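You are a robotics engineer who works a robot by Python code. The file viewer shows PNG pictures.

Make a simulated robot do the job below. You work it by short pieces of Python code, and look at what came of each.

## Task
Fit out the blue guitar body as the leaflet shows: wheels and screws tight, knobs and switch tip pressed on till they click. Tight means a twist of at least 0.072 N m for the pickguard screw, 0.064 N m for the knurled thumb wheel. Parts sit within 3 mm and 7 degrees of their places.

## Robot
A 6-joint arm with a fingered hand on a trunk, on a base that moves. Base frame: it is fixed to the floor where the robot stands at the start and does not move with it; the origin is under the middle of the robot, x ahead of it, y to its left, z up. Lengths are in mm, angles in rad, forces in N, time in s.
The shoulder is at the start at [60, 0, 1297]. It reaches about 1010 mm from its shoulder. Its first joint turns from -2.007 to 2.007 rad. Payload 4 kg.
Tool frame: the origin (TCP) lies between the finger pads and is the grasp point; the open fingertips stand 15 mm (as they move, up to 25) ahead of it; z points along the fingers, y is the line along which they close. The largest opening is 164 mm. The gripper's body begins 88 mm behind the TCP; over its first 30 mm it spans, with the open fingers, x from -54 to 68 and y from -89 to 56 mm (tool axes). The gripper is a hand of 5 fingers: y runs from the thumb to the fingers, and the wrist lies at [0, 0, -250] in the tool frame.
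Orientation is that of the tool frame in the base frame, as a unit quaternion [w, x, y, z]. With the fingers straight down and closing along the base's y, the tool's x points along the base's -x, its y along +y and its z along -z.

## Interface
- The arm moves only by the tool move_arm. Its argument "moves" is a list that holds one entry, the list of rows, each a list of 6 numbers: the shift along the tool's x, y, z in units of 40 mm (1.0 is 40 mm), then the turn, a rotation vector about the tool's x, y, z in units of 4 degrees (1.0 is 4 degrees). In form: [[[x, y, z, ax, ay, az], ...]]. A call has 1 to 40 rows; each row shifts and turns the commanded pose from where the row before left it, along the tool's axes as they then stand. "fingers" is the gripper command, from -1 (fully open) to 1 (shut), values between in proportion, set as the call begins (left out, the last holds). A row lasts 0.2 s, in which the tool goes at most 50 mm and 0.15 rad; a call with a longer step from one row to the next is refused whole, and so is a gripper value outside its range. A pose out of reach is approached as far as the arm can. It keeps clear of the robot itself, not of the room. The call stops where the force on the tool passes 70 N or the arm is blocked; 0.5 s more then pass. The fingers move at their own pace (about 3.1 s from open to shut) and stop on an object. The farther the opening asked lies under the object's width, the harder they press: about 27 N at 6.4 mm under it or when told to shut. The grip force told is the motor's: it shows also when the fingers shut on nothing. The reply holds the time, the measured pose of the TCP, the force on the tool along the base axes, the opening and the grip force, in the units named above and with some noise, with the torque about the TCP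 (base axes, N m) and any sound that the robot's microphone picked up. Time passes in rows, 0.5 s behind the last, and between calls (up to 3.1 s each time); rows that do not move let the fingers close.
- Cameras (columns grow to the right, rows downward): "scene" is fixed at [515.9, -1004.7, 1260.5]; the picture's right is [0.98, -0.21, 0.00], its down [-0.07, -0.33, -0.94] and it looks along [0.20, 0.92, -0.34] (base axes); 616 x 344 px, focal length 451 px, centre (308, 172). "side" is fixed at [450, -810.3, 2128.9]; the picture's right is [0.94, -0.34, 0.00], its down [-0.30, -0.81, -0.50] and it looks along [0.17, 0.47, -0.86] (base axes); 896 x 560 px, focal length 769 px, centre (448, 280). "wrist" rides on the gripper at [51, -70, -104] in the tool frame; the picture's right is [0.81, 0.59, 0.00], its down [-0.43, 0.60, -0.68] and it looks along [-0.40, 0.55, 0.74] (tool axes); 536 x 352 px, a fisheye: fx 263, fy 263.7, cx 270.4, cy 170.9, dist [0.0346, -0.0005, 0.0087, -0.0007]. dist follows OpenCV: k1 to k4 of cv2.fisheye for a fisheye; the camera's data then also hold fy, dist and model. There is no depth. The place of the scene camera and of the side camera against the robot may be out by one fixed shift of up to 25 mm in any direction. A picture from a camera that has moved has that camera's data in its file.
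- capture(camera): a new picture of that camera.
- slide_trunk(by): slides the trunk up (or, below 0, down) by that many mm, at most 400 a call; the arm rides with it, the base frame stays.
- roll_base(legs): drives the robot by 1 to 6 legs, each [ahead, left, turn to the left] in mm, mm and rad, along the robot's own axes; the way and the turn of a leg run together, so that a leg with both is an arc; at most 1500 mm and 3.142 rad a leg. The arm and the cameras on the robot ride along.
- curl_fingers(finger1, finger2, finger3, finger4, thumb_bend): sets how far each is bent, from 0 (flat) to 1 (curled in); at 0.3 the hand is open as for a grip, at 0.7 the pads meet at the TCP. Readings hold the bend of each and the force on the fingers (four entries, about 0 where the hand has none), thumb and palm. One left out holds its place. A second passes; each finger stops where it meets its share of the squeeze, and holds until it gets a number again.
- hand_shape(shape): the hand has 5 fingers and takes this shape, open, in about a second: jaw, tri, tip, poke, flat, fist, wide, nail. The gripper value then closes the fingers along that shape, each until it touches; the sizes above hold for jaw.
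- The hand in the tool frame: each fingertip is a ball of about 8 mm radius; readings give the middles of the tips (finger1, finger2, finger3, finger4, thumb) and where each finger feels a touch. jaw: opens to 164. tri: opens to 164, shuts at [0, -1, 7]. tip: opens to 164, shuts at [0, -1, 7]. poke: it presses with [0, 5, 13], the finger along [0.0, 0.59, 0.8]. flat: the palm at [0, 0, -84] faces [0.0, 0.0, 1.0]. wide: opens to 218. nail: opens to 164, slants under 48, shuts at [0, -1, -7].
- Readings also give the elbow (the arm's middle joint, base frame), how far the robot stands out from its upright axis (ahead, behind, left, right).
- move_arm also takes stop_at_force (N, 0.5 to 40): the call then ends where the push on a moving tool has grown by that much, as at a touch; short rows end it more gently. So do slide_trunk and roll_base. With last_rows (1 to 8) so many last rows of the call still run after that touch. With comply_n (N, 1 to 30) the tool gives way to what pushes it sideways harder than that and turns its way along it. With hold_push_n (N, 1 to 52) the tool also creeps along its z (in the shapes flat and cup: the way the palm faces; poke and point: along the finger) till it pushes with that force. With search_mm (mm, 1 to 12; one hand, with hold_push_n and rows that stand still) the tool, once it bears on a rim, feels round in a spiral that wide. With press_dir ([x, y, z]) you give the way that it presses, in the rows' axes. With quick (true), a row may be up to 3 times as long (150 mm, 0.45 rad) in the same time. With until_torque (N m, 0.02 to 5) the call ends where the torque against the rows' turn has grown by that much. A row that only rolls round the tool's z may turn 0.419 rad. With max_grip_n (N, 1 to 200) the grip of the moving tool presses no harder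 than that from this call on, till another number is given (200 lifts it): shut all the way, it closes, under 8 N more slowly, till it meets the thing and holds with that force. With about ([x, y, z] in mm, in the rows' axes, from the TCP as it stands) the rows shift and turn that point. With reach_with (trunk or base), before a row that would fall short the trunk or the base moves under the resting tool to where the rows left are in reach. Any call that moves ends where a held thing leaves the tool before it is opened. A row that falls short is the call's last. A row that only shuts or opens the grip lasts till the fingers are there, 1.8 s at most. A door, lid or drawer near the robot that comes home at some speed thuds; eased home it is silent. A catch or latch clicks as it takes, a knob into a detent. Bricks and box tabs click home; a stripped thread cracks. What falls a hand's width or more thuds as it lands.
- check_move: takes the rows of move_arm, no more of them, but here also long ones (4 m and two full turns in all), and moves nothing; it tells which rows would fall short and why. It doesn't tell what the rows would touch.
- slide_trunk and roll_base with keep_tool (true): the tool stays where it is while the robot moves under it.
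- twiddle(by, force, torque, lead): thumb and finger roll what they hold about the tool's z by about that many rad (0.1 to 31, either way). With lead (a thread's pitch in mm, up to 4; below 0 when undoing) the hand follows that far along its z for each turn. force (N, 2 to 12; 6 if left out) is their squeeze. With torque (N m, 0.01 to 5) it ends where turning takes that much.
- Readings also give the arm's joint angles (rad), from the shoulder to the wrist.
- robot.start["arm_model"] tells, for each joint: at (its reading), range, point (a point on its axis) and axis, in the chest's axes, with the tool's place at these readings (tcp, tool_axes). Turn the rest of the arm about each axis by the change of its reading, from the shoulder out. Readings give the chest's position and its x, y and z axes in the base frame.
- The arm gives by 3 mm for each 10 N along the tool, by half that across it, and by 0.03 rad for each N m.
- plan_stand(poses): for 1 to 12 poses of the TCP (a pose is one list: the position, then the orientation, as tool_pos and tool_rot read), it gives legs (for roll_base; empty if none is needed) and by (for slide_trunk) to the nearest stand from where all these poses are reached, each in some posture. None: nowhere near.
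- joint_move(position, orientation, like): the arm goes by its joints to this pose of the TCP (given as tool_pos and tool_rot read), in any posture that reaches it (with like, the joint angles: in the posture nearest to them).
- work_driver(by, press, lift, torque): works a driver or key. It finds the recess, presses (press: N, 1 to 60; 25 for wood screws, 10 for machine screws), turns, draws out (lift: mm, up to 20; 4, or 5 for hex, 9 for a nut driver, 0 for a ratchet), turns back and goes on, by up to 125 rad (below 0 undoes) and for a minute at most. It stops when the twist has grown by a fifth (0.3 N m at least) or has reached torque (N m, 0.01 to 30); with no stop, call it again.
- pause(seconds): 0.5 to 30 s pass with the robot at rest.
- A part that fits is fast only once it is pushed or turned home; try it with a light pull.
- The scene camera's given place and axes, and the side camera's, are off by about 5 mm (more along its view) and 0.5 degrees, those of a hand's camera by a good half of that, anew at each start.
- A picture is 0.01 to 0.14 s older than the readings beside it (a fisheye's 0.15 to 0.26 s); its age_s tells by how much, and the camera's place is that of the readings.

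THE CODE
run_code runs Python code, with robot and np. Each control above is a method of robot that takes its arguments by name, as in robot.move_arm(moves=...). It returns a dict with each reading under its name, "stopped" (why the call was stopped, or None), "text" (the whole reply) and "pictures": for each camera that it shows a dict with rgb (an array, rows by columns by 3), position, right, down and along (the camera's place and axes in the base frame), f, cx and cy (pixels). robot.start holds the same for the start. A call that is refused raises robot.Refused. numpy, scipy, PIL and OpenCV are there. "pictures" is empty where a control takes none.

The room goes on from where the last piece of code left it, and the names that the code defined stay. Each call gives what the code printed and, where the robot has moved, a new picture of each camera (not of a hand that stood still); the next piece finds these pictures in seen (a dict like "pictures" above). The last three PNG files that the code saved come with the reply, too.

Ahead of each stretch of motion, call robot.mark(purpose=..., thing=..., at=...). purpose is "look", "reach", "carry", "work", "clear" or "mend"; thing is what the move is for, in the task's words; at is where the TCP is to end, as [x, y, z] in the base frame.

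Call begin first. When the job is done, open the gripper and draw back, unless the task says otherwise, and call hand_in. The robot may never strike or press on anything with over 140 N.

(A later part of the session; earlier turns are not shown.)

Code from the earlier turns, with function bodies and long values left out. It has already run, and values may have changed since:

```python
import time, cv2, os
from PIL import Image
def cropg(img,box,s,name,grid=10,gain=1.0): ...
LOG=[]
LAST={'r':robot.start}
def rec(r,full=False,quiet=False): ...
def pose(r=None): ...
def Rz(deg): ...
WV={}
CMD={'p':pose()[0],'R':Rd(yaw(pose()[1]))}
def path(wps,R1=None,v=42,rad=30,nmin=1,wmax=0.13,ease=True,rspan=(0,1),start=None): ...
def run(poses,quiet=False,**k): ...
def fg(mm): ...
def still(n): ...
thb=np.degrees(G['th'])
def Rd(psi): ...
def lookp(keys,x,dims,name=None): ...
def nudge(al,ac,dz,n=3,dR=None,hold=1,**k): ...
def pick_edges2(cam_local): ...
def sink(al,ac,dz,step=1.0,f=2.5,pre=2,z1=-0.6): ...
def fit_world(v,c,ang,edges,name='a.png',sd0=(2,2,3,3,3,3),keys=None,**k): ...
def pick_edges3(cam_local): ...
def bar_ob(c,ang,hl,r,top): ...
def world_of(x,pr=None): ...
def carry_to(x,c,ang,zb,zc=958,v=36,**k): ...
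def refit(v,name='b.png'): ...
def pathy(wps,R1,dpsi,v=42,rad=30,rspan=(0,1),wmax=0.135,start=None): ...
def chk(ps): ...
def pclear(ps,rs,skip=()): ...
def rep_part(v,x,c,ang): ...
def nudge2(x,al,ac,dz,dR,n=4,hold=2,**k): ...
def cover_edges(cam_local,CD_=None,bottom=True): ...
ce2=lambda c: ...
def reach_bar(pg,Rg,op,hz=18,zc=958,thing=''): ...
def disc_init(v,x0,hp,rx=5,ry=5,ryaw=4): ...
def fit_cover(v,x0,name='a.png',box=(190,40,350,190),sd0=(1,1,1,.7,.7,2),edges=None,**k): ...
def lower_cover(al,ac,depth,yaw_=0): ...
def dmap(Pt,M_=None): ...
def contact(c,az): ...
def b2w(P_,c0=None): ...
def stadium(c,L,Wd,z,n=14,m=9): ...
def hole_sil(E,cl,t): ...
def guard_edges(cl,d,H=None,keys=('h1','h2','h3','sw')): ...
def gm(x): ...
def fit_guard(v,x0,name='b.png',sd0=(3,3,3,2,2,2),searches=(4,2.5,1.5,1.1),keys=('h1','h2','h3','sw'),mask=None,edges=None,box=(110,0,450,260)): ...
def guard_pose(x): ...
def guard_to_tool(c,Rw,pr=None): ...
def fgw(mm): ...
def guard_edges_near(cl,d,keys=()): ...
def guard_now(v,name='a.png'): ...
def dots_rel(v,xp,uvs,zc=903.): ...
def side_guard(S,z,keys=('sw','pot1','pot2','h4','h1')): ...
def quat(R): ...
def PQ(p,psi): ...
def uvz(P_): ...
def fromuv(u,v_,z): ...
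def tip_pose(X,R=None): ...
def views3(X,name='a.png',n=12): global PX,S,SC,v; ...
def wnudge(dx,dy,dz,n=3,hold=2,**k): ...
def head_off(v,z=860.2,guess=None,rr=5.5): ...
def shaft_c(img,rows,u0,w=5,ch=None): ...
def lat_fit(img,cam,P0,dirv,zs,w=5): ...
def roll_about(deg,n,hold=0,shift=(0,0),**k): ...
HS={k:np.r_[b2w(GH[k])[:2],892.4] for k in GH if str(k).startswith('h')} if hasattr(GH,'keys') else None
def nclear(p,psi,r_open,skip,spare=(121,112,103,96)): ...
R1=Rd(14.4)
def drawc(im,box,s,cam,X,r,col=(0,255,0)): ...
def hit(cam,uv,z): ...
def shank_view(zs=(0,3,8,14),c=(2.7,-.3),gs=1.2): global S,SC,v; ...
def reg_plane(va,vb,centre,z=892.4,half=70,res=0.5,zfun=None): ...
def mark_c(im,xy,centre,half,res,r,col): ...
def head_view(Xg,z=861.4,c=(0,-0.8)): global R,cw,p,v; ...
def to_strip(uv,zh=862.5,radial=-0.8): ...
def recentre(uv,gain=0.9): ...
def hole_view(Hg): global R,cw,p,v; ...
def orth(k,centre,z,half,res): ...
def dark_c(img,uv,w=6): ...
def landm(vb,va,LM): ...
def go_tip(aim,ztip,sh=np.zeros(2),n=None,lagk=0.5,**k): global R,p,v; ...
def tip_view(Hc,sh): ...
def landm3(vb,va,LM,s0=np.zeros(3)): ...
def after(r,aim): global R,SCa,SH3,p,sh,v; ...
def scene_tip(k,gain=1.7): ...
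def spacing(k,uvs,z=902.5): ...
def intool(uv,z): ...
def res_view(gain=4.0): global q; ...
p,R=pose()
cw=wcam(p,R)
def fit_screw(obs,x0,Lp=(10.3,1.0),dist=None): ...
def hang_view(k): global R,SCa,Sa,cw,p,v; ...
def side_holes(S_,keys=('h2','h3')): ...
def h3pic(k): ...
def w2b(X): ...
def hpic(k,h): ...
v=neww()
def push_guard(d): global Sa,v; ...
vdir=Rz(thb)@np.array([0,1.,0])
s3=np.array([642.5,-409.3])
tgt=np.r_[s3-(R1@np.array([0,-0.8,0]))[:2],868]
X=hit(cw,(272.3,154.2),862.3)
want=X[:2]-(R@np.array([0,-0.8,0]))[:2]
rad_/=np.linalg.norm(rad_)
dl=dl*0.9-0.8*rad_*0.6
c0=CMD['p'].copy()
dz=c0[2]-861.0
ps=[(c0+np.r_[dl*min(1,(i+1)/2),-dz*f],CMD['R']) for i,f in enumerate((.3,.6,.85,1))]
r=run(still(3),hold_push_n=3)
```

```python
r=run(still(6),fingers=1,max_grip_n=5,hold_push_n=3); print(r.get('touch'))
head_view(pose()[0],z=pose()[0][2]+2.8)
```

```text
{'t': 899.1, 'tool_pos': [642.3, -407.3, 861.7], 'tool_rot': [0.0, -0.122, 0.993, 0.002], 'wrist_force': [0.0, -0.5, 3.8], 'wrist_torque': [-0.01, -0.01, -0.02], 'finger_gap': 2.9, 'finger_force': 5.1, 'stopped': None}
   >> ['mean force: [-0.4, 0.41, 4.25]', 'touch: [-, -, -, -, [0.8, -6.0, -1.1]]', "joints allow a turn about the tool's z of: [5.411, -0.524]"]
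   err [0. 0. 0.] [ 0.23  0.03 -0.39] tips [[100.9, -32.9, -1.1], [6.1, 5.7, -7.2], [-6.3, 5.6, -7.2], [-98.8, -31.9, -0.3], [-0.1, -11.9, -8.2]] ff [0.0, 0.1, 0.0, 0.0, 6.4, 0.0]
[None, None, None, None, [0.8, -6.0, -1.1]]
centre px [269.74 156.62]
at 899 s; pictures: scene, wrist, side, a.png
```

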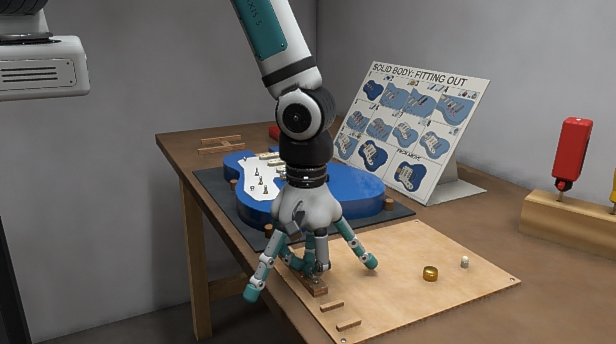

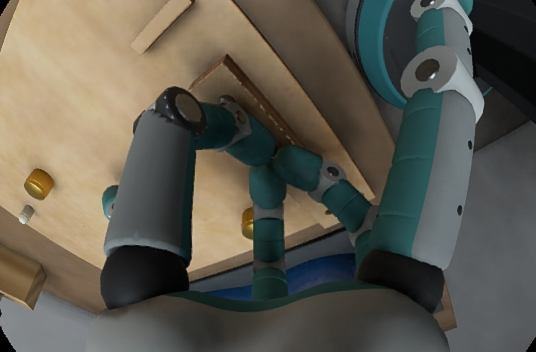

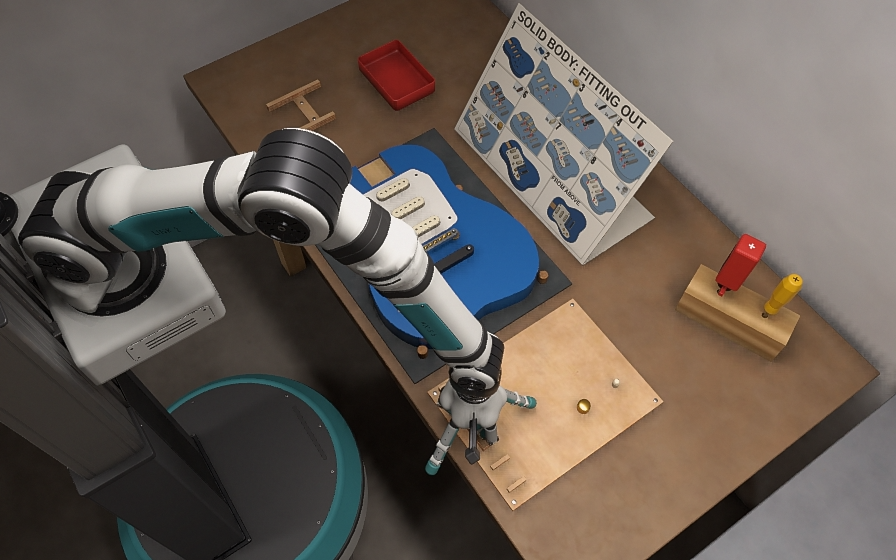

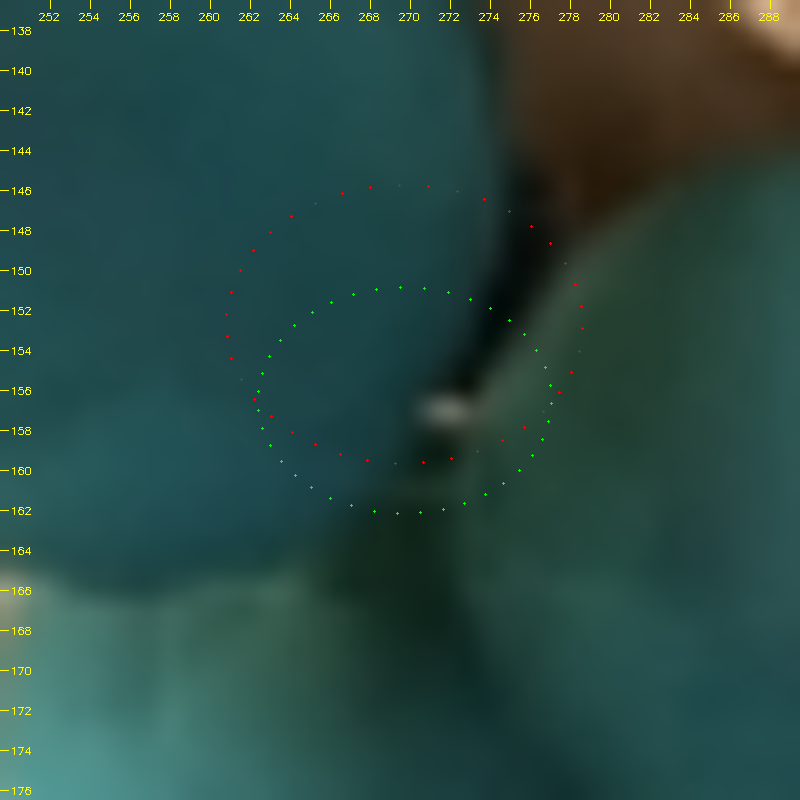

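```python
for l in LOG:
    if l.get('t',0)>700 and l.get('finger_gap',99)<20 and 'fingertips' in l:
        tp=l['fingertips']; print(l['t'],l['tool_pos'],'gap',l['finger_gap'],'F',l['wrist_force'],'f2',tp[1],'f3',tp[2],'th',tp[4],l['finger forces'],[t for t in (l.get('touch') or []) if t])
```

```text
[2.1, -1.2, 2.7] f2 [7.2, 8.3, -6.7] f3 [-5.7, 5.4, -7.7] th [-0.1, -9.9, -6.4] [0.1, 5.2, 1.7, 0.0, 6.3, 0.0] [[6.0, 3.8, -1.7], [1.4, 4.9, -3.4], [1.7, -4.4, -1.6]]
799.5 [625.6, -342.2, 861.1] gap 3.8 F [4.2, -0.7, 2.7] f2 [6.6, 8.9, -6.7] f3 [-5.7, 5.4, -7.7] th [-0.1, -9.9, -6.4] [0.1, 4.0, 2.2, 0.1, 6.7, 0.1] [[4.9, 4.5, -2.9], [0.9, 4.1, -4.2], [2.3, -4.8, -2.3]]
801.6 [625.0, -341.2, 893.0] gap 3.2 F [0.3, -0.7, -0.5] f2 [6.3, 8.0, -7.4] f3 [-5.7, 5.4, -7.7] th [-0.1, -9.9, -6.4] [0.1, 3.5, 1.7, 0.1, 4.3, 0.0] [[6.0, 3.1, -1.0], [0.3, 4.4, -2.3], [3.4, -5.1, -0.3]]
803.8 [616.4, -290.9, 931.2] gap 3.2 F [-0.9, -0.2, -0.1] f2 [6.3, 8.0, -7.4] f3 [-5.7, 5.4, -7.7] th [-0.1, -9.9, -6.4] [0.1, 3.3, 2.3, 0.0, 4.1, 0.0] [[5.2, 3.2, -0.8], [1.1, 4.3, -1.7], [2.8, -3.8, 0.0]]
807.2 [587.4, 61.0, 921.2] gap 3.2 F [0.5, 0.5, 0.3] f2 [6.3, 8.0, -7.4] f3 [-5.7, 5.4, -7.7] th [-0.1, -9.9, -6.4] [0.1, 2.8, 2.3, 0.1, 3.7, 0.0] [[4.0, 2.5, -0.4], [0.5, 3.9, -1.9], [3.1, -5.9, 0.0]]
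809.1 [590.7, 58.3, 907.4] gap 2.3 F [-1.0, 0.1, 0.2] f2 [5.9, 7.8, -7.4] f3 [-6.5, 5.2, -7.8] th [-0.1, -9.9, -6.4] [0.0, 2.9, 1.6, 0.0, 3.1, 0.0] [[3.9, 3.3, -2.6], [1.4, 4.4, -2.5], [1.5, -5.6, -0.1]]
810.5 [589.7, 61.5, 904.1] gap 2.5 F [-1.2, 0.3, 0.1] f2 [5.9, 7.8, -7.4] f3 [-4.6, 4.8, -8.0] th [-0.1, -9.9, -6.4] [0.0, 3.4, 0.0, 0.0, 2.5, 0.0] [[3.7, 4.3, -1.8], [2.3, -5.4, 0.3]]
812.3 [588.5, 61.6, 899.5] gap 2.9 F [0.5, 0.4, -0.2] f2 [7.2, 8.4, -6.9] f3 [-4.7, 5.5, -7.7] th [-0.2, -9.2, -8.7] [0.0, 2.7, 2.1, 0.0, 3.5, 0.1] [[4.4, 2.4, -1.6], [0.1, 2.9, -1.5], [2.7, -5.2, -0.9]]
815.2 [588.2, 60.0, 932.3] gap 16.6 F [-0.1, 0.1, -0.6] f2 [9.4, 12.6, -6.5] f3 [-9.9, 12.7, -6.4] th [0.1, -16.4, -7.6] [0.0, 0.0, 0.0, 0.0, 0.0, 0.1] []
818.7 [632.7, -375.0, 868.3] gap 16.6 F [0.2, 0.1, -0.6] f2 [9.4, 12.6, -6.5] f3 [-9.9, 12.7, -6.4] th [0.1, -16.4, -7.6] [0.0, 0.0, 0.1, 0.0, 0.0, 0.0] []
819.8 [631.0, -371.5, 861.8] gap 16.6 F [-0.1, 0.8, 0.9] f2 [9.4, 12.6, -6.5] f3 [-9.9, 12.7, -6.4] th [0.1, -16.4, -7.6] [0.0, 0.3, 0.7, 0.0, 0.0, 0.1] [[-10.0, 13.3, 1.3]]
820.7 [630.9, -371.6, 861.3] gap 17.5 F [-0.7, 0.6, 2.3] f2 [8.3, 12.6, -7.4] f3 [-10.5, 13.1, -8.1] th [0.1, -16.4, -7.6] [0.0, 1.1, 0.8, 0.0, 0.7, 0.1] [[9.9, 13.8, -0.2], [-9.9, 12.6, 0.1], [0.3, -15.6, -0.6]]
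821.6 [633.8, -372.8, 861.0] gap 17.5 F [-0.2, 1.4, 3.3] f2 [9.4, 13.0, -7.1] f3 [-9.1, 14.1, -7.2] th [0.1, -16.4, -7.6] [0.0, 1.6, 1.3, 0.0, 1.0, 0.0] [[10.3, 13.8, 0.2], [-9.3, 14.3, 0.0], [-0.1, -15.4, 0.2]]
823.1 [632.6, -373.6, 861.4] gap 5.2 F [0.9, -0.6, 1.6] f2 [7.8, 6.3, -8.3] f3 [-6.7, 6.0, -8.4] th [0.1, -11.3, -8.3] [0.1, 0.0, 0.0, 0.0, 4.4, 0.0] [[0.7, -5.8, -1.6]]
825.0 [632.2, -376.1, 907.0] gap 4.4 F [0.4, -0.5, -0.9] f2 [7.8, 6.3, -8.3] f3 [-6.7, 6.0, -8.4] th [0.1, -11.3, -8.3] [0.1, 0.0, 0.1, 0.1, 2.7, 0.1] [[0.7, -6.2, 0.0]]
828.8 [717.2, 98.1, 919.0] gap 4.4 F [0.1, 0.1, 0.1] f2 [7.8, 6.3, -8.3] f3 [-6.7, 6.0, -8.4] th [0.1, -11.3, -8.3] [0.0, 0.0, 4.1, 0.0, 2.6, 0.0] [[-0.6, 3.9, -4.0], [0.6, -6.1, -0.8]]
830.3 [717.2, 96.8, 907.8] gap 4.4 F [0.9, -0.7, -0.6] f2 [7.8, 6.3, -8.3] f3 [-6.7, 6.0, -8.4] th [0.1, -11.3, -8.3] [0.1, 0.1, 0.1, 0.0, 2.5, 0.0] [[0.7, -6.1, -0.2]]
831.0 [714.1, 98.1, 907.8] gap 4.4 F [-0.3, -0.2, 0.0] f2 [7.8, 6.3, -8.3] f3 [-6.7, 6.0, -8.4] th [0.1, -11.3, -8.3] [0.0, 0.0, 0.0, 0.0, 2.5, 0.1] [[0.6, -6.4, 0.1]]
832.7 [714.4, 100.7, 904.2] gap 4.4 F [0.5, 0.1, 1.4] f2 [6.5, 7.2, -7.9] f3 [-5.9, 5.5, -7.9] th [0.1, -11.3, -8.3] [0.0, 3.3, 3.4, 0.1, 2.7, 0.0] [[2.1, 3.3, -0.9], [-1.1, 3.1, -1.3], [1.0, -6.7, -1.2]]
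834.1 [714.0, 98.0, 905.0] gap 3.8 F [0.7, 0.1, 1.8] f2 [6.5, 7.2, -7.9] f3 [-5.9, 5.5, -7.9] th [0.1, -11.3, -8.3] [0.0, 3.0, 1.9, 0.1, 3.3, 0.0] [[4.2, 1.6, -1.7], [-1.9, 1.4, -1.6], [2.0, -6.5, -2.0]]
835.4 [715.1, 98.5, 903.8] gap 3.4 F [-0.1, -0.7, -0.2] f2 [5.5, 6.2, -7.8] f3 [-5.4, 6.2, -8.0] th [0.1, -11.3, -8.3] [0.0, 3.8, 4.2, 0.0, 3.6, 0.0] [[2.0, 3.7, -2.3], [-0.5, 2.9, -2.0], [1.2, -5.9, -0.1]]
836.9 [715.7, 97.1, 903.5] gap 2.6 F [0.3, 0.5, 1.7] f2 [5.8, 6.0, -8.4] f3 [-5.2, 5.0, -7.4] th [0.1, -10.2, -8.4] [0.0, 3.0, 3.2, 0.0, 3.5, 0.0] [[2.1, 2.5, -1.4], [0.3, 3.9, -0.8], [0.9, -5.0, -1.7]]
838.6 [713.8, 98.7, 902.6] gap 1.6 F [0.5, 1.5, 1.8] f2 [5.3, 5.4, -8.5] f3 [-5.2, 5.0, -7.4] th [-0.4, -8.7, -9.6] [0.0, 0.0, 0.0, 0.1, 1.6, 0.0] [[2.4, -2.8, -3.2]]
840.5 [717.0, 96.5, 902.1] gap 0.4 F [-0.1, 0.5, 1.6] f2 [5.8, 4.6, -8.2] f3 [-5.0, 3.9, -8.0] th [-0.4, -8.7, -9.6] [0.0, 0.0, 0.0, 0.0, 3.1, 0.0] [[3.8, -2.1, -3.1]]
843.0 [717.1, 93.0, 902.8] gap 0.0 F [1.0, 0.2, 1.6] f2 [5.1, 2.9, -7.9] f3 [-4.1, 2.7, -7.0] th [-0.4, -6.7, -7.9] [0.0, 0.0, 0.1, 0.0, 0.1, 0.0] []
844.9 [717.1, 91.1, 908.6] gap 0.0 F [-0.5, -1.3, -0.7] f2 [5.4, 2.4, -6.7] f3 [-4.0, 3.3, -5.8] th [-0.4, -6.7, -7.9] [0.1, 0.0, 0.0, 0.0, 0.1, 0.1] []
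864.2 [734.6, 33.4, 896.4] gap 5.7 F [-0.3, 1.7, 0.8] f2 [7.1, 8.3, -6.8] f3 [-7.4, 9.6, -7.5] th [-0.1, -11.5, -7.6] [0.0, 0.1, 0.1, 0.1, 0.1, 0.1] []
865.3 [734.5, 34.9, 892.9] gap 5.7 F [0.0, -0.4, 2.0] f2 [7.1, 8.3, -6.8] f3 [-7.4, 9.6, -7.5] th [-0.1, -11.5, -7.6] [0.0, 1.1, 0.0, 0.1, 0.0, 0.0] [[4.6, 7.5, -2.9]]
866.8 [735.5, 31.5, 891.9] gap 6.7 F [-0.1, 1.1, 2.8] f2 [6.7, 8.7, -8.4] f3 [-7.4, 9.5, -7.3] th [-0.1, -11.5, -7.6] [0.0, 2.9, 2.6, 0.0, 0.3, 0.1] [[3.5, 8.8, -3.1], [-3.4, 10.0, -2.6]]
868.1 [733.9, 30.0, 940.6] gap 5.9 F [-0.4, -0.1, -0.3] f2 [7.3, 8.9, -7.1] f3 [-7.2, 9.2, -8.0] th [-0.1, -11.5, -7.6] [0.0, 0.0, 0.0, 0.0, 0.0, 0.0] []
875.0 [729.7, 34.0, 909.5] gap 11.1 F [0.2, -0.2, 0.0] f2 [7.5, 11.0, 5.4] f3 [-7.4, 11.5, 5.4] th [0.1, -13.8, 7.1] [0.0, 0.0, 0.1, 0.0, 0.0, 0.0] []
876.1 [730.7, 34.4, 907.9] gap 12.2 F [1.2, 0.5, 2.4] f2 [7.5, 11.0, 5.4] f3 [-7.4, 11.5, 5.4] th [0.7, -12.9, 6.2] [0.1, 0.1, 0.5, 0.1, 1.3, 0.1] [[-7.4, 10.2, 14.9], [0.2, -14.2, 15.2]]
878.0 [731.4, 31.2, 907.4] gap 11.3 F [-0.8, -0.8, 6.7] f2 [8.6, 9.9, 6.1] f3 [-8.1, 9.8, 6.1] th [0.7, -12.9, 6.2] [0.0, 2.2, 2.3, 0.1, 3.0, 0.0] [[5.0, 10.5, 14.0], [-5.9, 8.2, 13.5], [0.2, -12.6, 14.9]]
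880.1 [730.8, 27.2, 908.2] gap 11.3 F [0.2, -1.1, 2.9] f2 [7.4, 10.7, 5.7] f3 [-8.4, 11.1, 5.7] th [-0.5, -14.3, 7.0] [0.1, 0.1, 0.0, 0.1, 3.0, 0.0] [[0.1, -15.0, 15.6]]
882.8 [700.0, 134.5, 908.1] gap 13.5 F [0.2, 0.5, 0.0] f2 [7.4, 10.7, 5.7] f3 [-8.2, 10.3, 5.7] th [-0.3, -14.3, 5.6] [0.0, 0.0, 0.1, 0.1, 0.0, 0.1] []
883.9 [699.2, 134.4, 904.5] gap 13.6 F [-0.6, 0.1, 0.9] f2 [7.4, 10.7, 5.7] f3 [-8.2, 10.3, 5.7] th [-0.3, -14.3, 5.6] [0.0, 0.1, 0.0, 0.1, 0.3, 0.1] [[0.9, -15.1, 15.1]]
885.8 [700.1, 132.8, 904.7] gap 13.1 F [-0.3, 0.7, 2.8] f2 [7.4, 10.7, 5.7] f3 [-8.2, 10.3, 5.7] th [0.8, -13.2, 6.3] [0.0, 0.0, 0.6, 0.1, 1.9, 0.0] [[-7.8, 9.5, 14.8], [1.1, -14.5, 15.0]]
887.5 [700.4, 129.4, 905.4] gap 12.6 F [-1.0, -0.3, 4.0] f2 [7.4, 10.7, 5.7] f3 [-8.2, 10.3, 5.7] th [0.8, -13.2, 6.3] [0.0, 0.4, 0.0, 0.0, 3.5, 0.0] [[5.6, 11.0, 14.7], [1.7, -14.9, 14.0]]
889.2 [699.1, 114.8, 948.5] gap 13.2 F [0.1, 0.0, 0.5] f2 [8.3, 11.9, 6.6] f3 [-8.2, 10.3, 5.7] th [0.3, -14.5, 5.7] [0.1, 0.1, 0.0, 0.1, 0.0, 0.0] []
894.4 [641.2, -409.3, 866.9] gap 17.0 F [-0.3, 0.2, -0.4] f2 [9.7, 13.6, -6.5] f3 [-10.4, 13.3, -6.3] th [-0.5, -16.8, -6.9] [0.1, 0.0, 0.0, 0.0, 0.1, 0.0] []
895.5 [640.6, -403.1, 860.1] gap 16.6 F [-0.4, -0.2, 2.8] f2 [8.7, 14.2, -7.0] f3 [-10.4, 13.3, -6.3] th [-0.5, -16.8, -6.9] [0.0, 1.4, 0.6, 0.0, 1.5, 0.0] [[10.3, 13.1, -0.7], [-10.2, 13.5, 0.1], [-0.2, -16.0, 0.5]]
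896.3 [640.7, -403.2, 860.0] gap 17.3 F [-0.8, -0.3, 2.3] f2 [10.4, 13.5, -8.0] f3 [-10.4, 13.3, -6.3] th [-0.1, -15.2, -7.9] [0.1, 0.3, 1.1, 0.0, 1.5, 0.0] [[-9.8, 13.0, -0.3], [0.3, -15.7, 0.2]]
897.4 [641.2, -406.8, 859.8] gap 17.7 F [-0.6, 0.6, 2.6] f2 [9.7, 14.2, -8.0] f3 [-9.0, 13.1, -7.8] th [-0.1, -15.2, -7.9] [0.1, 0.4, 0.5, 0.0, 1.4, 0.0] [[9.4, 13.6, -0.2], [-9.0, 13.2, -0.1], [0.8, -16.9, 0.0]]
899.1 [642.3, -407.3, 861.7] gap 2.9 F [0.0, -0.5, 3.8] f2 [6.1, 5.7, -7.2] f3 [-6.3, 5.6, -7.2] th [-0.1, -11.9, -8.2] [0.0, 0.1, 0.0, 0.0, 6.4, 0.0] [[0.8, -6.0, -1.1]]
at 899 s; pictures: none, as the robot has not moved
```

```python
for l in LOG:
    if 785<l.get('t',0)<802 and 'fingertips' in l:
        tp=l['fingertips']; print(l['t'],l['tool_pos'],'gap',l['finger_gap'],l['finger_force'],'F',l['wrist_force'],'f2',tp[1],'f3',tp[2],'th',tp[4],l['finger forces'],[t for t in (l.get('touch') or []) if t])
ks=[k for k in WV if WV[k].get('read') and 785<WV[k]['read'].get('t',0)<830]
print([(k,WV[k]['read']['t']) for k in ks])
ims=[cropg(WV[k]['f32'],(245,125,295,185),6,None,grid=10,gain=2.4) for k in ks]
for im,k in zip(ims,ks): cv2.putText(im,str(WV[k]['read']['t']),(100,350),0,0.6,(255,255,255),1)
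while len(ims)%5: ims.append(np.zeros_like(ims[0]))
Image.fromarray(np.vstack([np.hstack(ims[i:i+5]) for i in range(0,len(ims),5)])).save('a.png')
```

```text
787.0 [633.6, -348.0, 1102.4] gap 61.5 0.1 F [0.1, 0.5, -0.4] f2 [21.7, 32.0, 6.0] f3 [-23.3, 30.6, 7.7] th [-0.4, -40.7, 6.7] [0.0, 0.0, 0.0, 0.0, 0.0, 0.0] []
789.3 [632.5, -347.6, 962.8] gap 61.5 0.1 F [-0.4, 0.4, 0.4] f2 [21.7, 32.0, 6.0] f3 [-23.3, 30.6, 7.7] th [-0.4, -40.7, 6.7] [0.0, 0.0, 0.0, 0.0, 0.1, 0.1] []
790.2 [632.5, -347.5, 962.4] gap 158.4 0.2 F [-0.8, -0.1, -0.9] f2 [52.4, 72.6, 7.1] f3 [-52.6, 72.6, 6.9] th [-0.1, -89.0, 6.4] [0.0, 0.1, 0.0, 0.0, 0.1, 0.0] []
793.6 [626.3, -345.1, 871.9] gap 19.5 0.1 F [-0.8, 1.1, -0.1] f2 [10.6, 14.0, -6.4] f3 [-11.2, 13.6, -7.2] th [0.1, -18.4, -7.7] [0.1, 0.0, 0.0, 0.0, 0.0, 0.0] []
795.9 [624.9, -343.5, 861.5] gap 16.5 0.0 F [-0.1, 0.3, 1.5] f2 [8.6, 13.5, -6.5] f3 [-10.3, 13.7, -7.4] th [-0.1, -15.9, -8.1] [0.1, 0.1, 0.2, 0.1, 0.0, 0.0] []
797.0 [627.5, -342.1, 860.1] gap 16.9 0.0 F [-0.7, 0.3, 5.3] f2 [8.8, 13.5, -8.0] f3 [-9.1, 13.2, -8.1] th [-0.1, -15.9, -8.1] [0.0, 2.0, 1.4, 0.0, 1.8, 0.1] [[8.5, 13.1, 0.5], [-9.3, 13.8, 0.5], [-0.1, -24.6, -1.9]]
798.7 [626.6, -342.7, 859.3] gap 3.7 5.1 F [2.1, -1.2, 2.7] f2 [7.2, 8.3, -6.7] f3 [-5.7, 5.4, -7.7] th [-0.1, -9.9, -6.4] [0.1, 5.2, 1.7, 0.0, 6.3, 0.0] [[6.0, 3.8, -1.7], [1.4, 4.9, -3.4], [1.7, -4.4, -1.6]]
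799.5 [625.6, -342.2, 861.1] gap 3.8 4.9 F [4.2, -0.7, 2.7] f2 [6.6, 8.9, -6.7] f3 [-5.7, 5.4, -7.7] th [-0.1, -9.9, -6.4] [0.1, 4.0, 2.2, 0.1, 6.7, 0.1] [[4.9, 4.5, -2.9], [0.9, 4.1, -4.2], [2.3, -4.8, -2.3]]
801.6 [625.0, -341.2, 893.0] gap 3.2 4.8 F [0.3, -0.7, -0.5] f2 [6.3, 8.0, -7.4] f3 [-5.7, 5.4, -7.7] th [-0.1, -9.9, -6.4] [0.1, 3.5, 1.7, 0.1, 4.3, 0.0] [[6.0, 3.1, -1.0], [0.3, 4.4, -2.3], [3.4, -5.1, -0.3]]
[('w178', 793.6), ('w179', 795.9), ('w180', 798.7), ('w181', 801.6), ('w182', 801.6), ('w183', 803.8), ('w184', 807.2), ('w185', 809.1), ('w186', 809.1), ('w187', 810.5), ('w188', 812.3), ('w189', 815.2), ('w190', 818.7), ('w191', 820.7), ('w192', 821.6), ('w193', 825.0), ('w194', 828.8)]
at 899 s; pictures: a.png
```

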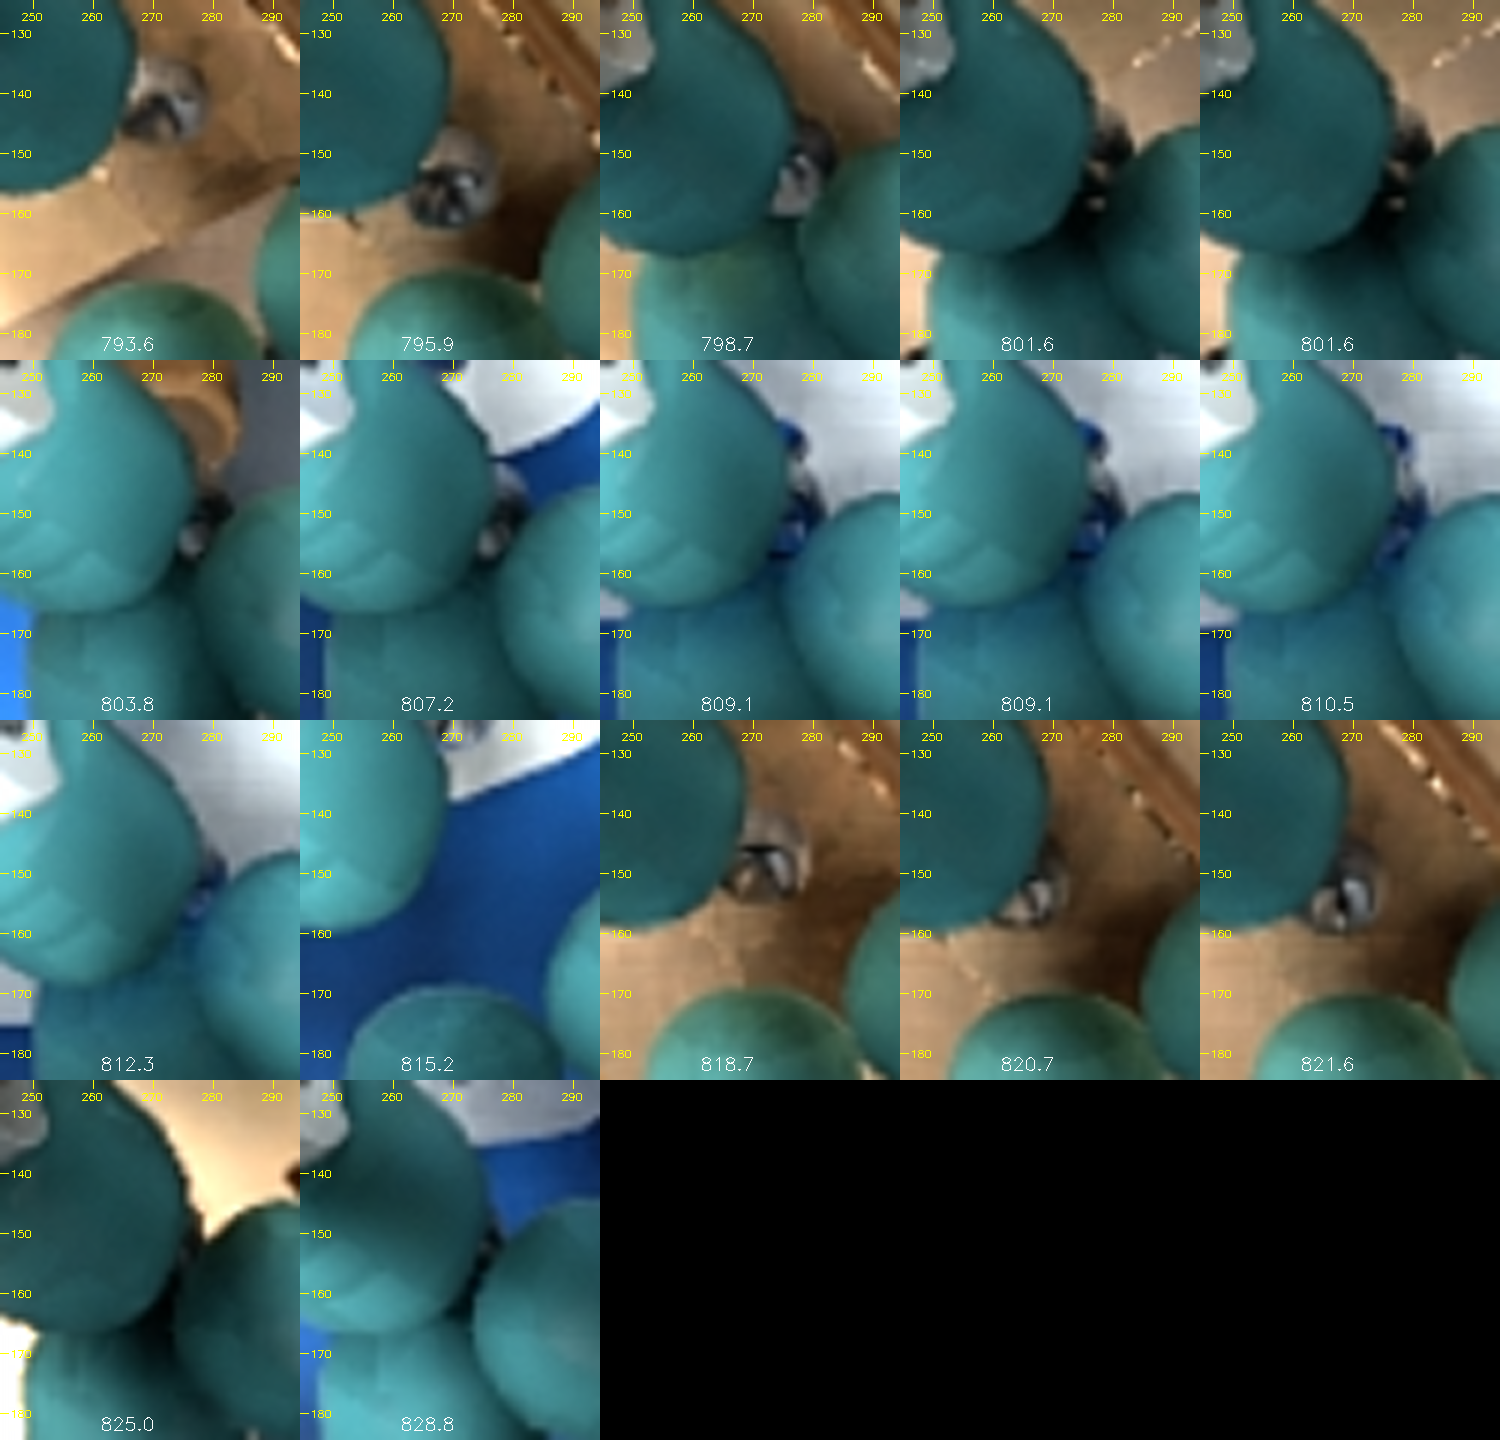

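```python
robot.mark(purpose='mend',thing='pickguard screw',at=[644,-406.5,860])
CMD['p']=np.array([641.6,-407.0,861.0])
p_now=pose()[0]
# rows are relative to the commanded pose
dl=(R1@np.array([-2.0,0,0]))[:2]
c0=CMD['p'].copy()
r=run([(c0,R1)]*2+[(c0+np.r_[dl*f,0],R1) for f in (.5,1,1,1)],fingers=fg(16),hold_push_n=3,max_grip_n=5); print(r.get('touch'))
head_view(np.array([641.8,-407.5]),z=pose()[0][2]+2.8,c=(2.2,-0.5))
```

```text
{'t': 901.5, 'tool_pos': [643.6, -405.0, 860.1], 'tool_rot': [0.0, -0.122, 0.993, 0.003], 'wrist_force': [-0.7, 0.3, 2.5], 'wrist_torque': [0.01, 0.02, -0.04], 'finger_gap': 16.4, 'finger_force': 0.0, 'stopped': None}
   >> ['mean force: [-1.02, -0.43, 2.67]', 'touch: [-, [10.4, 12.5, 0.2], [-8.8, 13.6, 0.2], -, [0.2, -16.1, 0.0]]', "joints allow a turn about the tool's z of: [5.411, -0.524]"]
   err [0. 0. 0.] [ 0.34  0.04 -0.39] tips [[111.8, -36.6, -10.7], [9.7, 13.0, -8.0], [-9.0, 13.5, -8.6], [-112.7, -36.7, -10.7], [0.2, -16.3, -8.1]] ff [0.1, 1.2, 0.5, 0.0, 1.3, 0.0]
[None, [10.4, 12.5, 0.2], [-8.8, 13.6, 0.2], None, [0.2, -16.1, 0.0]]
centre px [273.52 155.04]
at 902 s; pictures: scene, wrist, side, a.png
```

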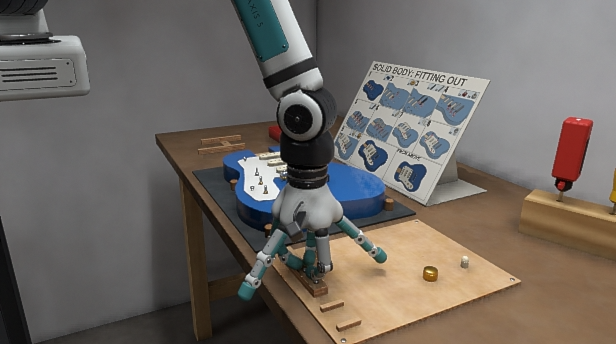

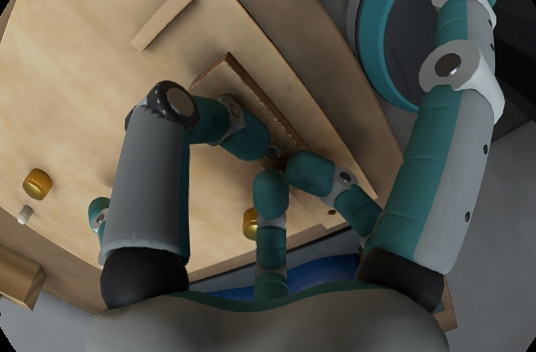

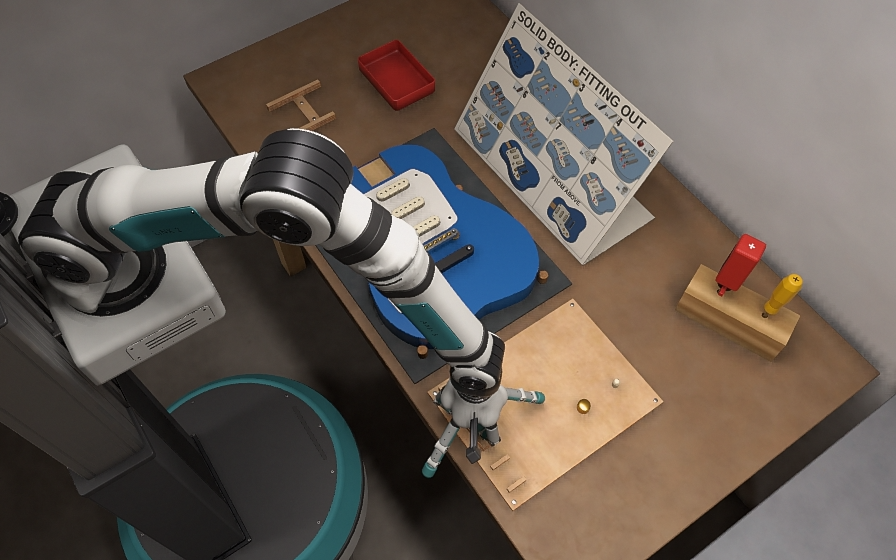

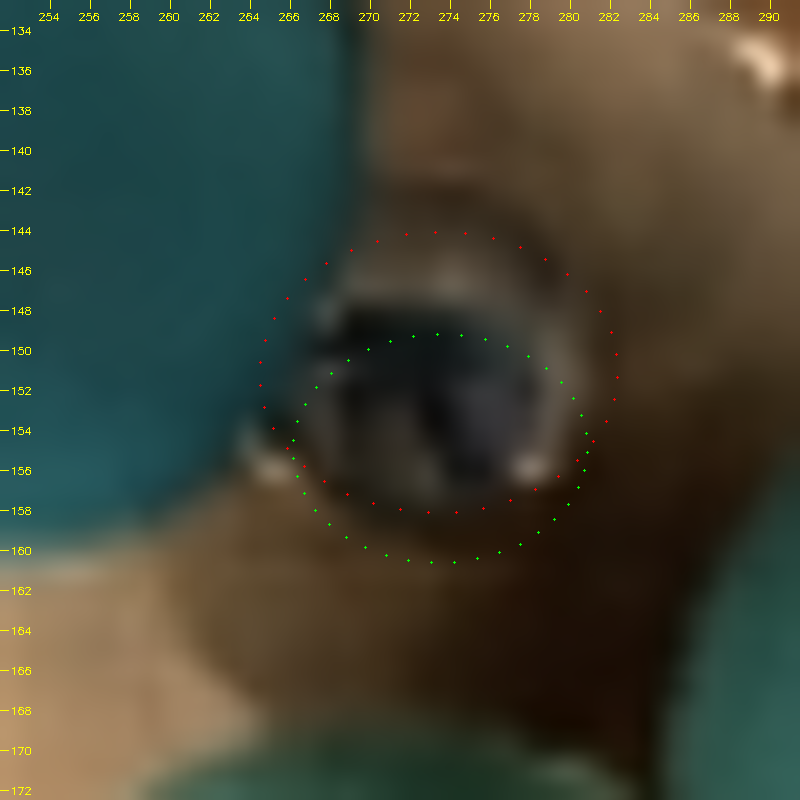

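```python
robot.mark(purpose='reach',thing='pickguard screw',at=[644,-406,860])
dl=(R1@np.array([0.1,-1.2,0]))[:2]; c0=CMD['p'].copy()
r=run([(c0+np.r_[dl,0],R1)]*6,fingers=1,max_grip_n=5,hold_push_n=3); print(r.get('touch'))
head_view(pose()[0],z=pose()[0][2]+2.8,c=(2.5,-0.5))
```

```text
{'t': 903.2, 'tool_pos': [644.6, -406.4, 860.1], 'tool_rot': [0.0, -0.122, 0.993, 0.003], 'wrist_force': [-0.5, 0.5, 3.1], 'wrist_torque': [0.0, 0.03, -0.03], 'finger_gap': 4.4, 'finger_force': 4.8, 'stopped': None}
   >> ['mean force: [-0.07, 0.32, 3.49]', 'touch: [-, [4.7, 4.4, -0.9], [1.5, 2.9, -2.0], -, [2.7, -6.1, -1.8]]', "joints allow a turn about the tool's z of: [5.411, -0.524]"]
   err [0. 0. 0.] [ 0.34  0.04 -0.39] tips [[100.7, -33.1, -0.6], [6.0, 9.1, -7.1], [-4.1, 5.2, -7.6], [-102.2, -33.0, -1.0], [-0.2, -11.2, -7.8]] ff [0.1, 5.8, 1.6, 0.0, 4.8, 0.0]
[None, [4.7, 4.4, -0.9], [1.5, 2.9, -2.0], None, [2.7, -6.1, -1.8]]
centre px [274.   154.77]
at 903 s; pictures: scene, wrist, side, a.png
```

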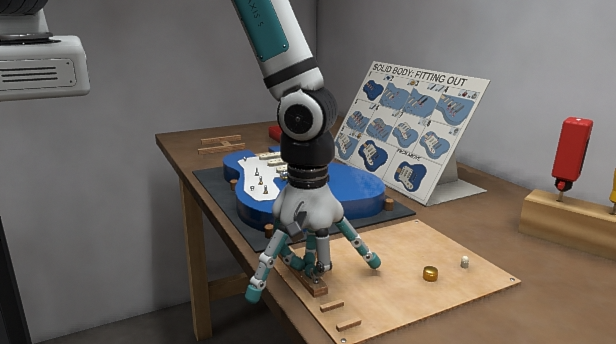

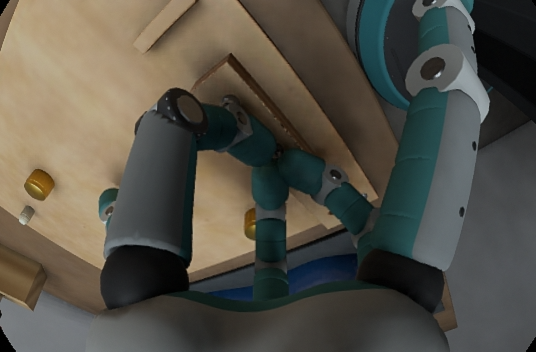

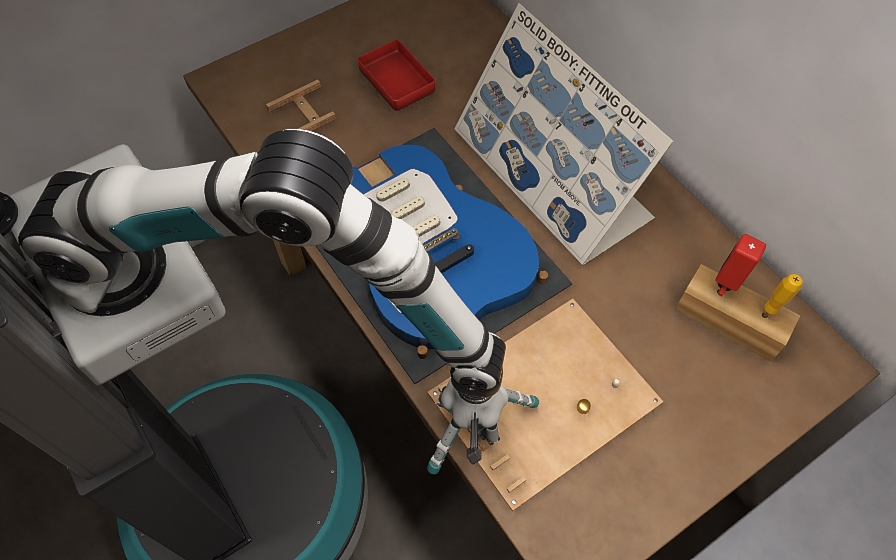

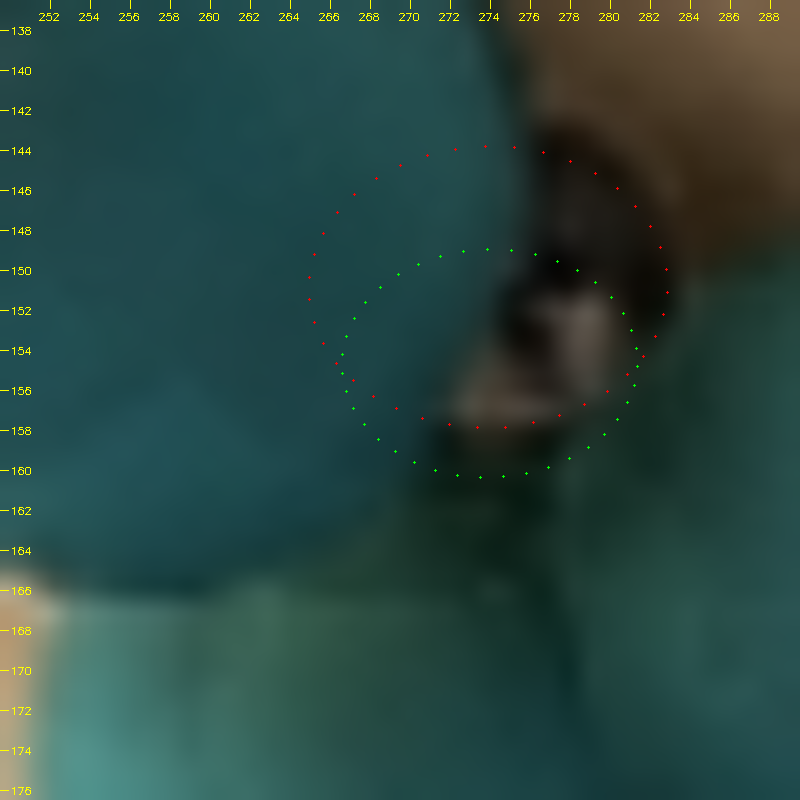

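```python
for k in ('h2','h3'):
    print(k)
    for psi in range(-60,61,5):
        Rr=Rd(psi); o=[]
        for z in (903,900):
            pp=np.r_[HS[k][:2]-(Rr@np.array([2.,-0.7,0]))[:2],z]
            o.append(nclear(pp,psi,15,('body',)))
        print(psi,o)
print(LAST['r']['joints'] if 'joints' in LAST['r'] else [k for k in LAST['r']])
```

```text
h2
-60 [((-0.4, 'pk1'), (9.8, 'pk3')), ((-3.3, 'pk1'), (8.9, 'pk3'))]
-55 [((-0.2, 'pk1'), (19.3, 'pk3')), ((-3.0, 'pk1'), (18.6, 'pk3'))]
-50 [((0.1, 'pk1'), (28.2, 'pk3')), ((-2.8, 'pk1'), (27.8, 'pk3'))]
-45 [((0.4, 'pk1'), (37.0, 'pk3')), ((-2.6, 'pk1'), (36.6, 'pk3'))]
-40 [((0.9, 'pk1'), (41.2, 'pk1')), ((-1.8, 'pk1'), (40.4, 'pk1'))]
-35 [((1.8, 'pk1'), (34.5, 'pk1')), ((-0.6, 'pk1'), (34.1, 'pk1'))]
-30 [((3.1, 'pk1'), (27.5, 'pk1')), ((1.0, 'pk1'), (27.2, 'pk1'))]
-25 [((4.6, 'pk1'), (20.2, 'pk1')), ((2.8, 'pk1'), (19.8, 'pk1'))]
-20 [((6.2, 'pk1'), (12.9, 'pk1')), ((4.6, 'pk1'), (12.4, 'pk1'))]
-15 [((7.7, 'pk1'), (5.6, 'pk1')), ((6.4, 'pk1'), (5.0, 'pk1'))]
-10 [((9.2, 'pk1'), (-1.5, 'pk1')), ((8.0, 'pk1'), (-2.3, 'pk1'))]
-5 [((10.5, 'pk1'), (-7.9, 'pk1')), ((9.7, 'pk1'), (-8.9, 'pk1'))]
0 [((11.7, 'pk1'), (-11.6, 'pk1')), ((10.9, 'pk1'), (-12.6, 'pk1'))]
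5 [((12.9, 'pk1'), (-10.9, 'pk1')), ((12.1, 'pk1'), (-11.5, 'pk1'))]
10 [((14.1, 'pk1'), (-6.2, 'pk1')), ((13.3, 'pk1'), (-6.8, 'pk1'))]
15 [((12.9, 'pk1'), (0.7, 'pk1')), ((12.2, 'pk1'), (0.0, 'pk1'))]
20 [((11.8, 'pk1'), (2.1, 'pk2')), ((10.9, 'pk1'), (1.6, 'pk2'))]
25 [((10.6, 'pk1'), (-6.5, 'pk2')), ((9.7, 'pk1'), (-6.7, 'pk2'))]
30 [((9.2, 'pk1'), (-10.5, 'pk2')), ((8.1, 'pk1'), (-11.0, 'pk2'))]
35 [((7.7, 'pk1'), (-11.6, 'pk2')), ((6.5, 'pk1'), (-14.6, 'pk2'))]
40 [((6.2, 'pk1'), (-11.6, 'pk2')), ((4.7, 'pk1'), (-14.6, 'pk2'))]
45 [((4.6, 'pk1'), (-11.6, 'pk2')), ((2.8, 'pk1'), (-12.6, 'pk2'))]
50 [((3.1, 'pk1'), (-7.7, 'pk2')), ((1.0, 'pk1'), (-8.6, 'pk2'))]
55 [((1.8, 'pk1'), (-3.4, 'pk2')), ((-0.6, 'pk1'), (-4.3, 'pk2'))]
60 [((0.9, 'pk1'), (0.3, 'pk2')), ((-1.8, 'pk1'), (-1.8, 'pk3'))]
h3
-60 [((1.2, 'pk3'), (-4.6, 'pk2')), ((-1.2, 'pk3'), (-5.4, 'pk2'))]
-55 [((2.3, 'pk3'), (-8.9, 'pk2')), ((0.2, 'pk3'), (-9.5, 'pk2'))]
-50 [((3.5, 'pk3'), (-11.6, 'pk2')), ((1.7, 'pk3'), (-13.7, 'pk2'))]
-45 [((4.3, 'bridgep'), (-11.6, 'pk2')), ((3.3, 'pk3'), (-14.6, 'pk2'))]
-40 [((1.8, 'bridgep'), (-11.6, 'pk2')), ((0.7, 'bridgep'), (-14.6, 'pk2'))]
-35 [((-0.4, 'bridgep'), (-8.5, 'pk2')), ((-1.8, 'bridgep'), (-10.8, 'pk2'))]
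-30 [((-2.1, 'bridgep'), (-2.3, 'pk2')), ((-4.0, 'bridgep'), (-2.9, 'pk2'))]
-25 [((-3.2, 'bridgep'), (5.8, 'pk3')), ((-5.8, 'bridgep'), (5.1, 'pk3'))]
-20 [((-4.2, 'bridgep'), (-0.8, 'pk3')), ((-6.6, 'bridgep'), (-1.6, 'pk3'))]
-15 [((-5.1, 'bridgep'), (-6.5, 'pk3')), ((-6.6, 'bridgep'), (-7.3, 'pk3'))]
-10 [((-4.9, 'bridgep'), (-9.6, 'pk3')), ((-6.6, 'bridgep'), (-10.2, 'pk3'))]
-5 [((-3.7, 'bridgep'), (-8.5, 'pk3')), ((-6.5, 'bridgep'), (-9.3, 'pk3'))]
0 [((-2.3, 'bridgep'), (-4.2, 'pk3')), ((-4.4, 'bridgep'), (-4.9, 'pk3'))]
5 [((0.0, 'bridgep'), (2.0, 'pk3')), ((-1.3, 'bridgep'), (1.3, 'pk3'))]
10 [((2.9, 'bridgep'), (-0.7, 'post1')), ((2.0, 'bridgep'), (-1.3, 'post1'))]
15 [((3.4, 'pk3'), (-7.5, 'post1')), ((1.7, 'pk3'), (-9.1, 'post1'))]
20 [((2.2, 'pk3'), (-14.9, 'bridgep')), ((0.2, 'pk3'), (-15.2, 'bridgep'))]
25 [((1.2, 'pk3'), (-12.8, 'bridgep')), ((-1.3, 'pk3'), (-12.8, 'bridgep'))]
30 [((0.3, 'pk3'), (-6.3, 'bridgep')), ((-2.3, 'pk3'), (-7.7, 'bridgep'))]
35 [((-0.2, 'pk3'), (-1.0, 'bridgep')), ((-3.0, 'pk3'), (-1.6, 'tailp'))]
40 [((-0.5, 'pk3'), (-3.3, 'tailp')), ((-3.5, 'pk3'), (-5.2, 'tailp'))]
45 [((-0.6, 'pk3'), (-8.8, 'tailp')), ((-3.6, 'pk3'), (-9.4, 'tailp'))]
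50 [((-0.6, 'pk3'), (-9.5, 'tailp')), ((-3.6, 'pk3'), (-11.8, 'tailp'))]
55 [((-0.8, 'pk3'), (-12.6, 'tailp')), ((-3.6, 'pk3'), (-13.9, 'tailp'))]
60 [((-0.9, 'pk3'), (-12.6, 'tailp')), ((-3.6, 'pk3'), (-15.6, 'tailp'))]
['stopped', 'text', 't', 'tool_pos', 'tool_rot', 'wrist_force', 'mean force', 'wrist_torque', 'finger_gap', 'finger_force', 'shape', 'bend', 'finger forces', 'fingertips', 'touch', 'joint angles', 'elbow', "joints allow a turn about the tool's z of", 'trunk travel left (down, up)', 'robot x, y, heading', 'stands out', 'chest position', 'chest axes', 'pictures']
at 903 s; pictures: none, as the robot has not moved
```

```python
R2=Rd(7.5); ST=np.array([1.0,-1.0,12.5])
robot.mark(purpose='carry',thing='pickguard screw',at=[float(x) for x in np.r_[HS['h3'][:2],901]])
c0=CMD['p'].copy()
ps=[(c0+[0,0,z],R1) for z in (3,7,12,19)]
tgt=np.r_[HS['h3'][:2]-(R2@ST)[:2],921]
ps+=path([c0+[0,0,55],[690,-260,942],np.r_[tgt[:2]+[0,-12],944],tgt],R2,v=42,rad=35,start=ps[-1])
print(len(ps)); r=run(ps+[ps[-1]]*2); print(r.get('touch'))
hole_view(HS['h3']); vref=v
```

```text
17
{'t': 907.8, 'tool_pos': [746.3, -23.6, 924.4], 'tool_rot': [-0.001, -0.061, 0.998, 0.002], 'wrist_force': [0.1, 0.6, 0.2], 'wrist_torque': [-0.01, 0.01, 0.01], 'finger_gap': 3.8, 'finger_force': 5.2, 'stopped': None}
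   >> ['mean force: [-0.29, 0.2, -0.26]', 'touch: [-, [4.8, 2.7, -0.6], [1.1, 3.8, -3.7], -, [2.5, -6.9, -0.3]]', "joints allow a turn about the tool's z of: [4.363, -1.396]"]
   err [ 2.19 -1.7   3.4 ] [ 0.22  0.13 -0.5 ] tips [[93.3, -30.5, 3.4], [6.3, 8.3, -6.9], [-4.2, 4.8, -9.3], [-97.0, -30.9, 1.2], [0.1, -10.7, -7.4]] ff [0.0, 4.1, 1.1, 0.0, 3.9, 0.0]
[None, [4.8, 2.7, -0.6], [1.1, 3.8, -3.7], None, [2.5, -6.9, -0.3]]
hole px [275.09 120.47] tip [745.4  -24.67 911.9 ]
at 908 s; pictures: scene, wrist, side, a.png, b.png
```

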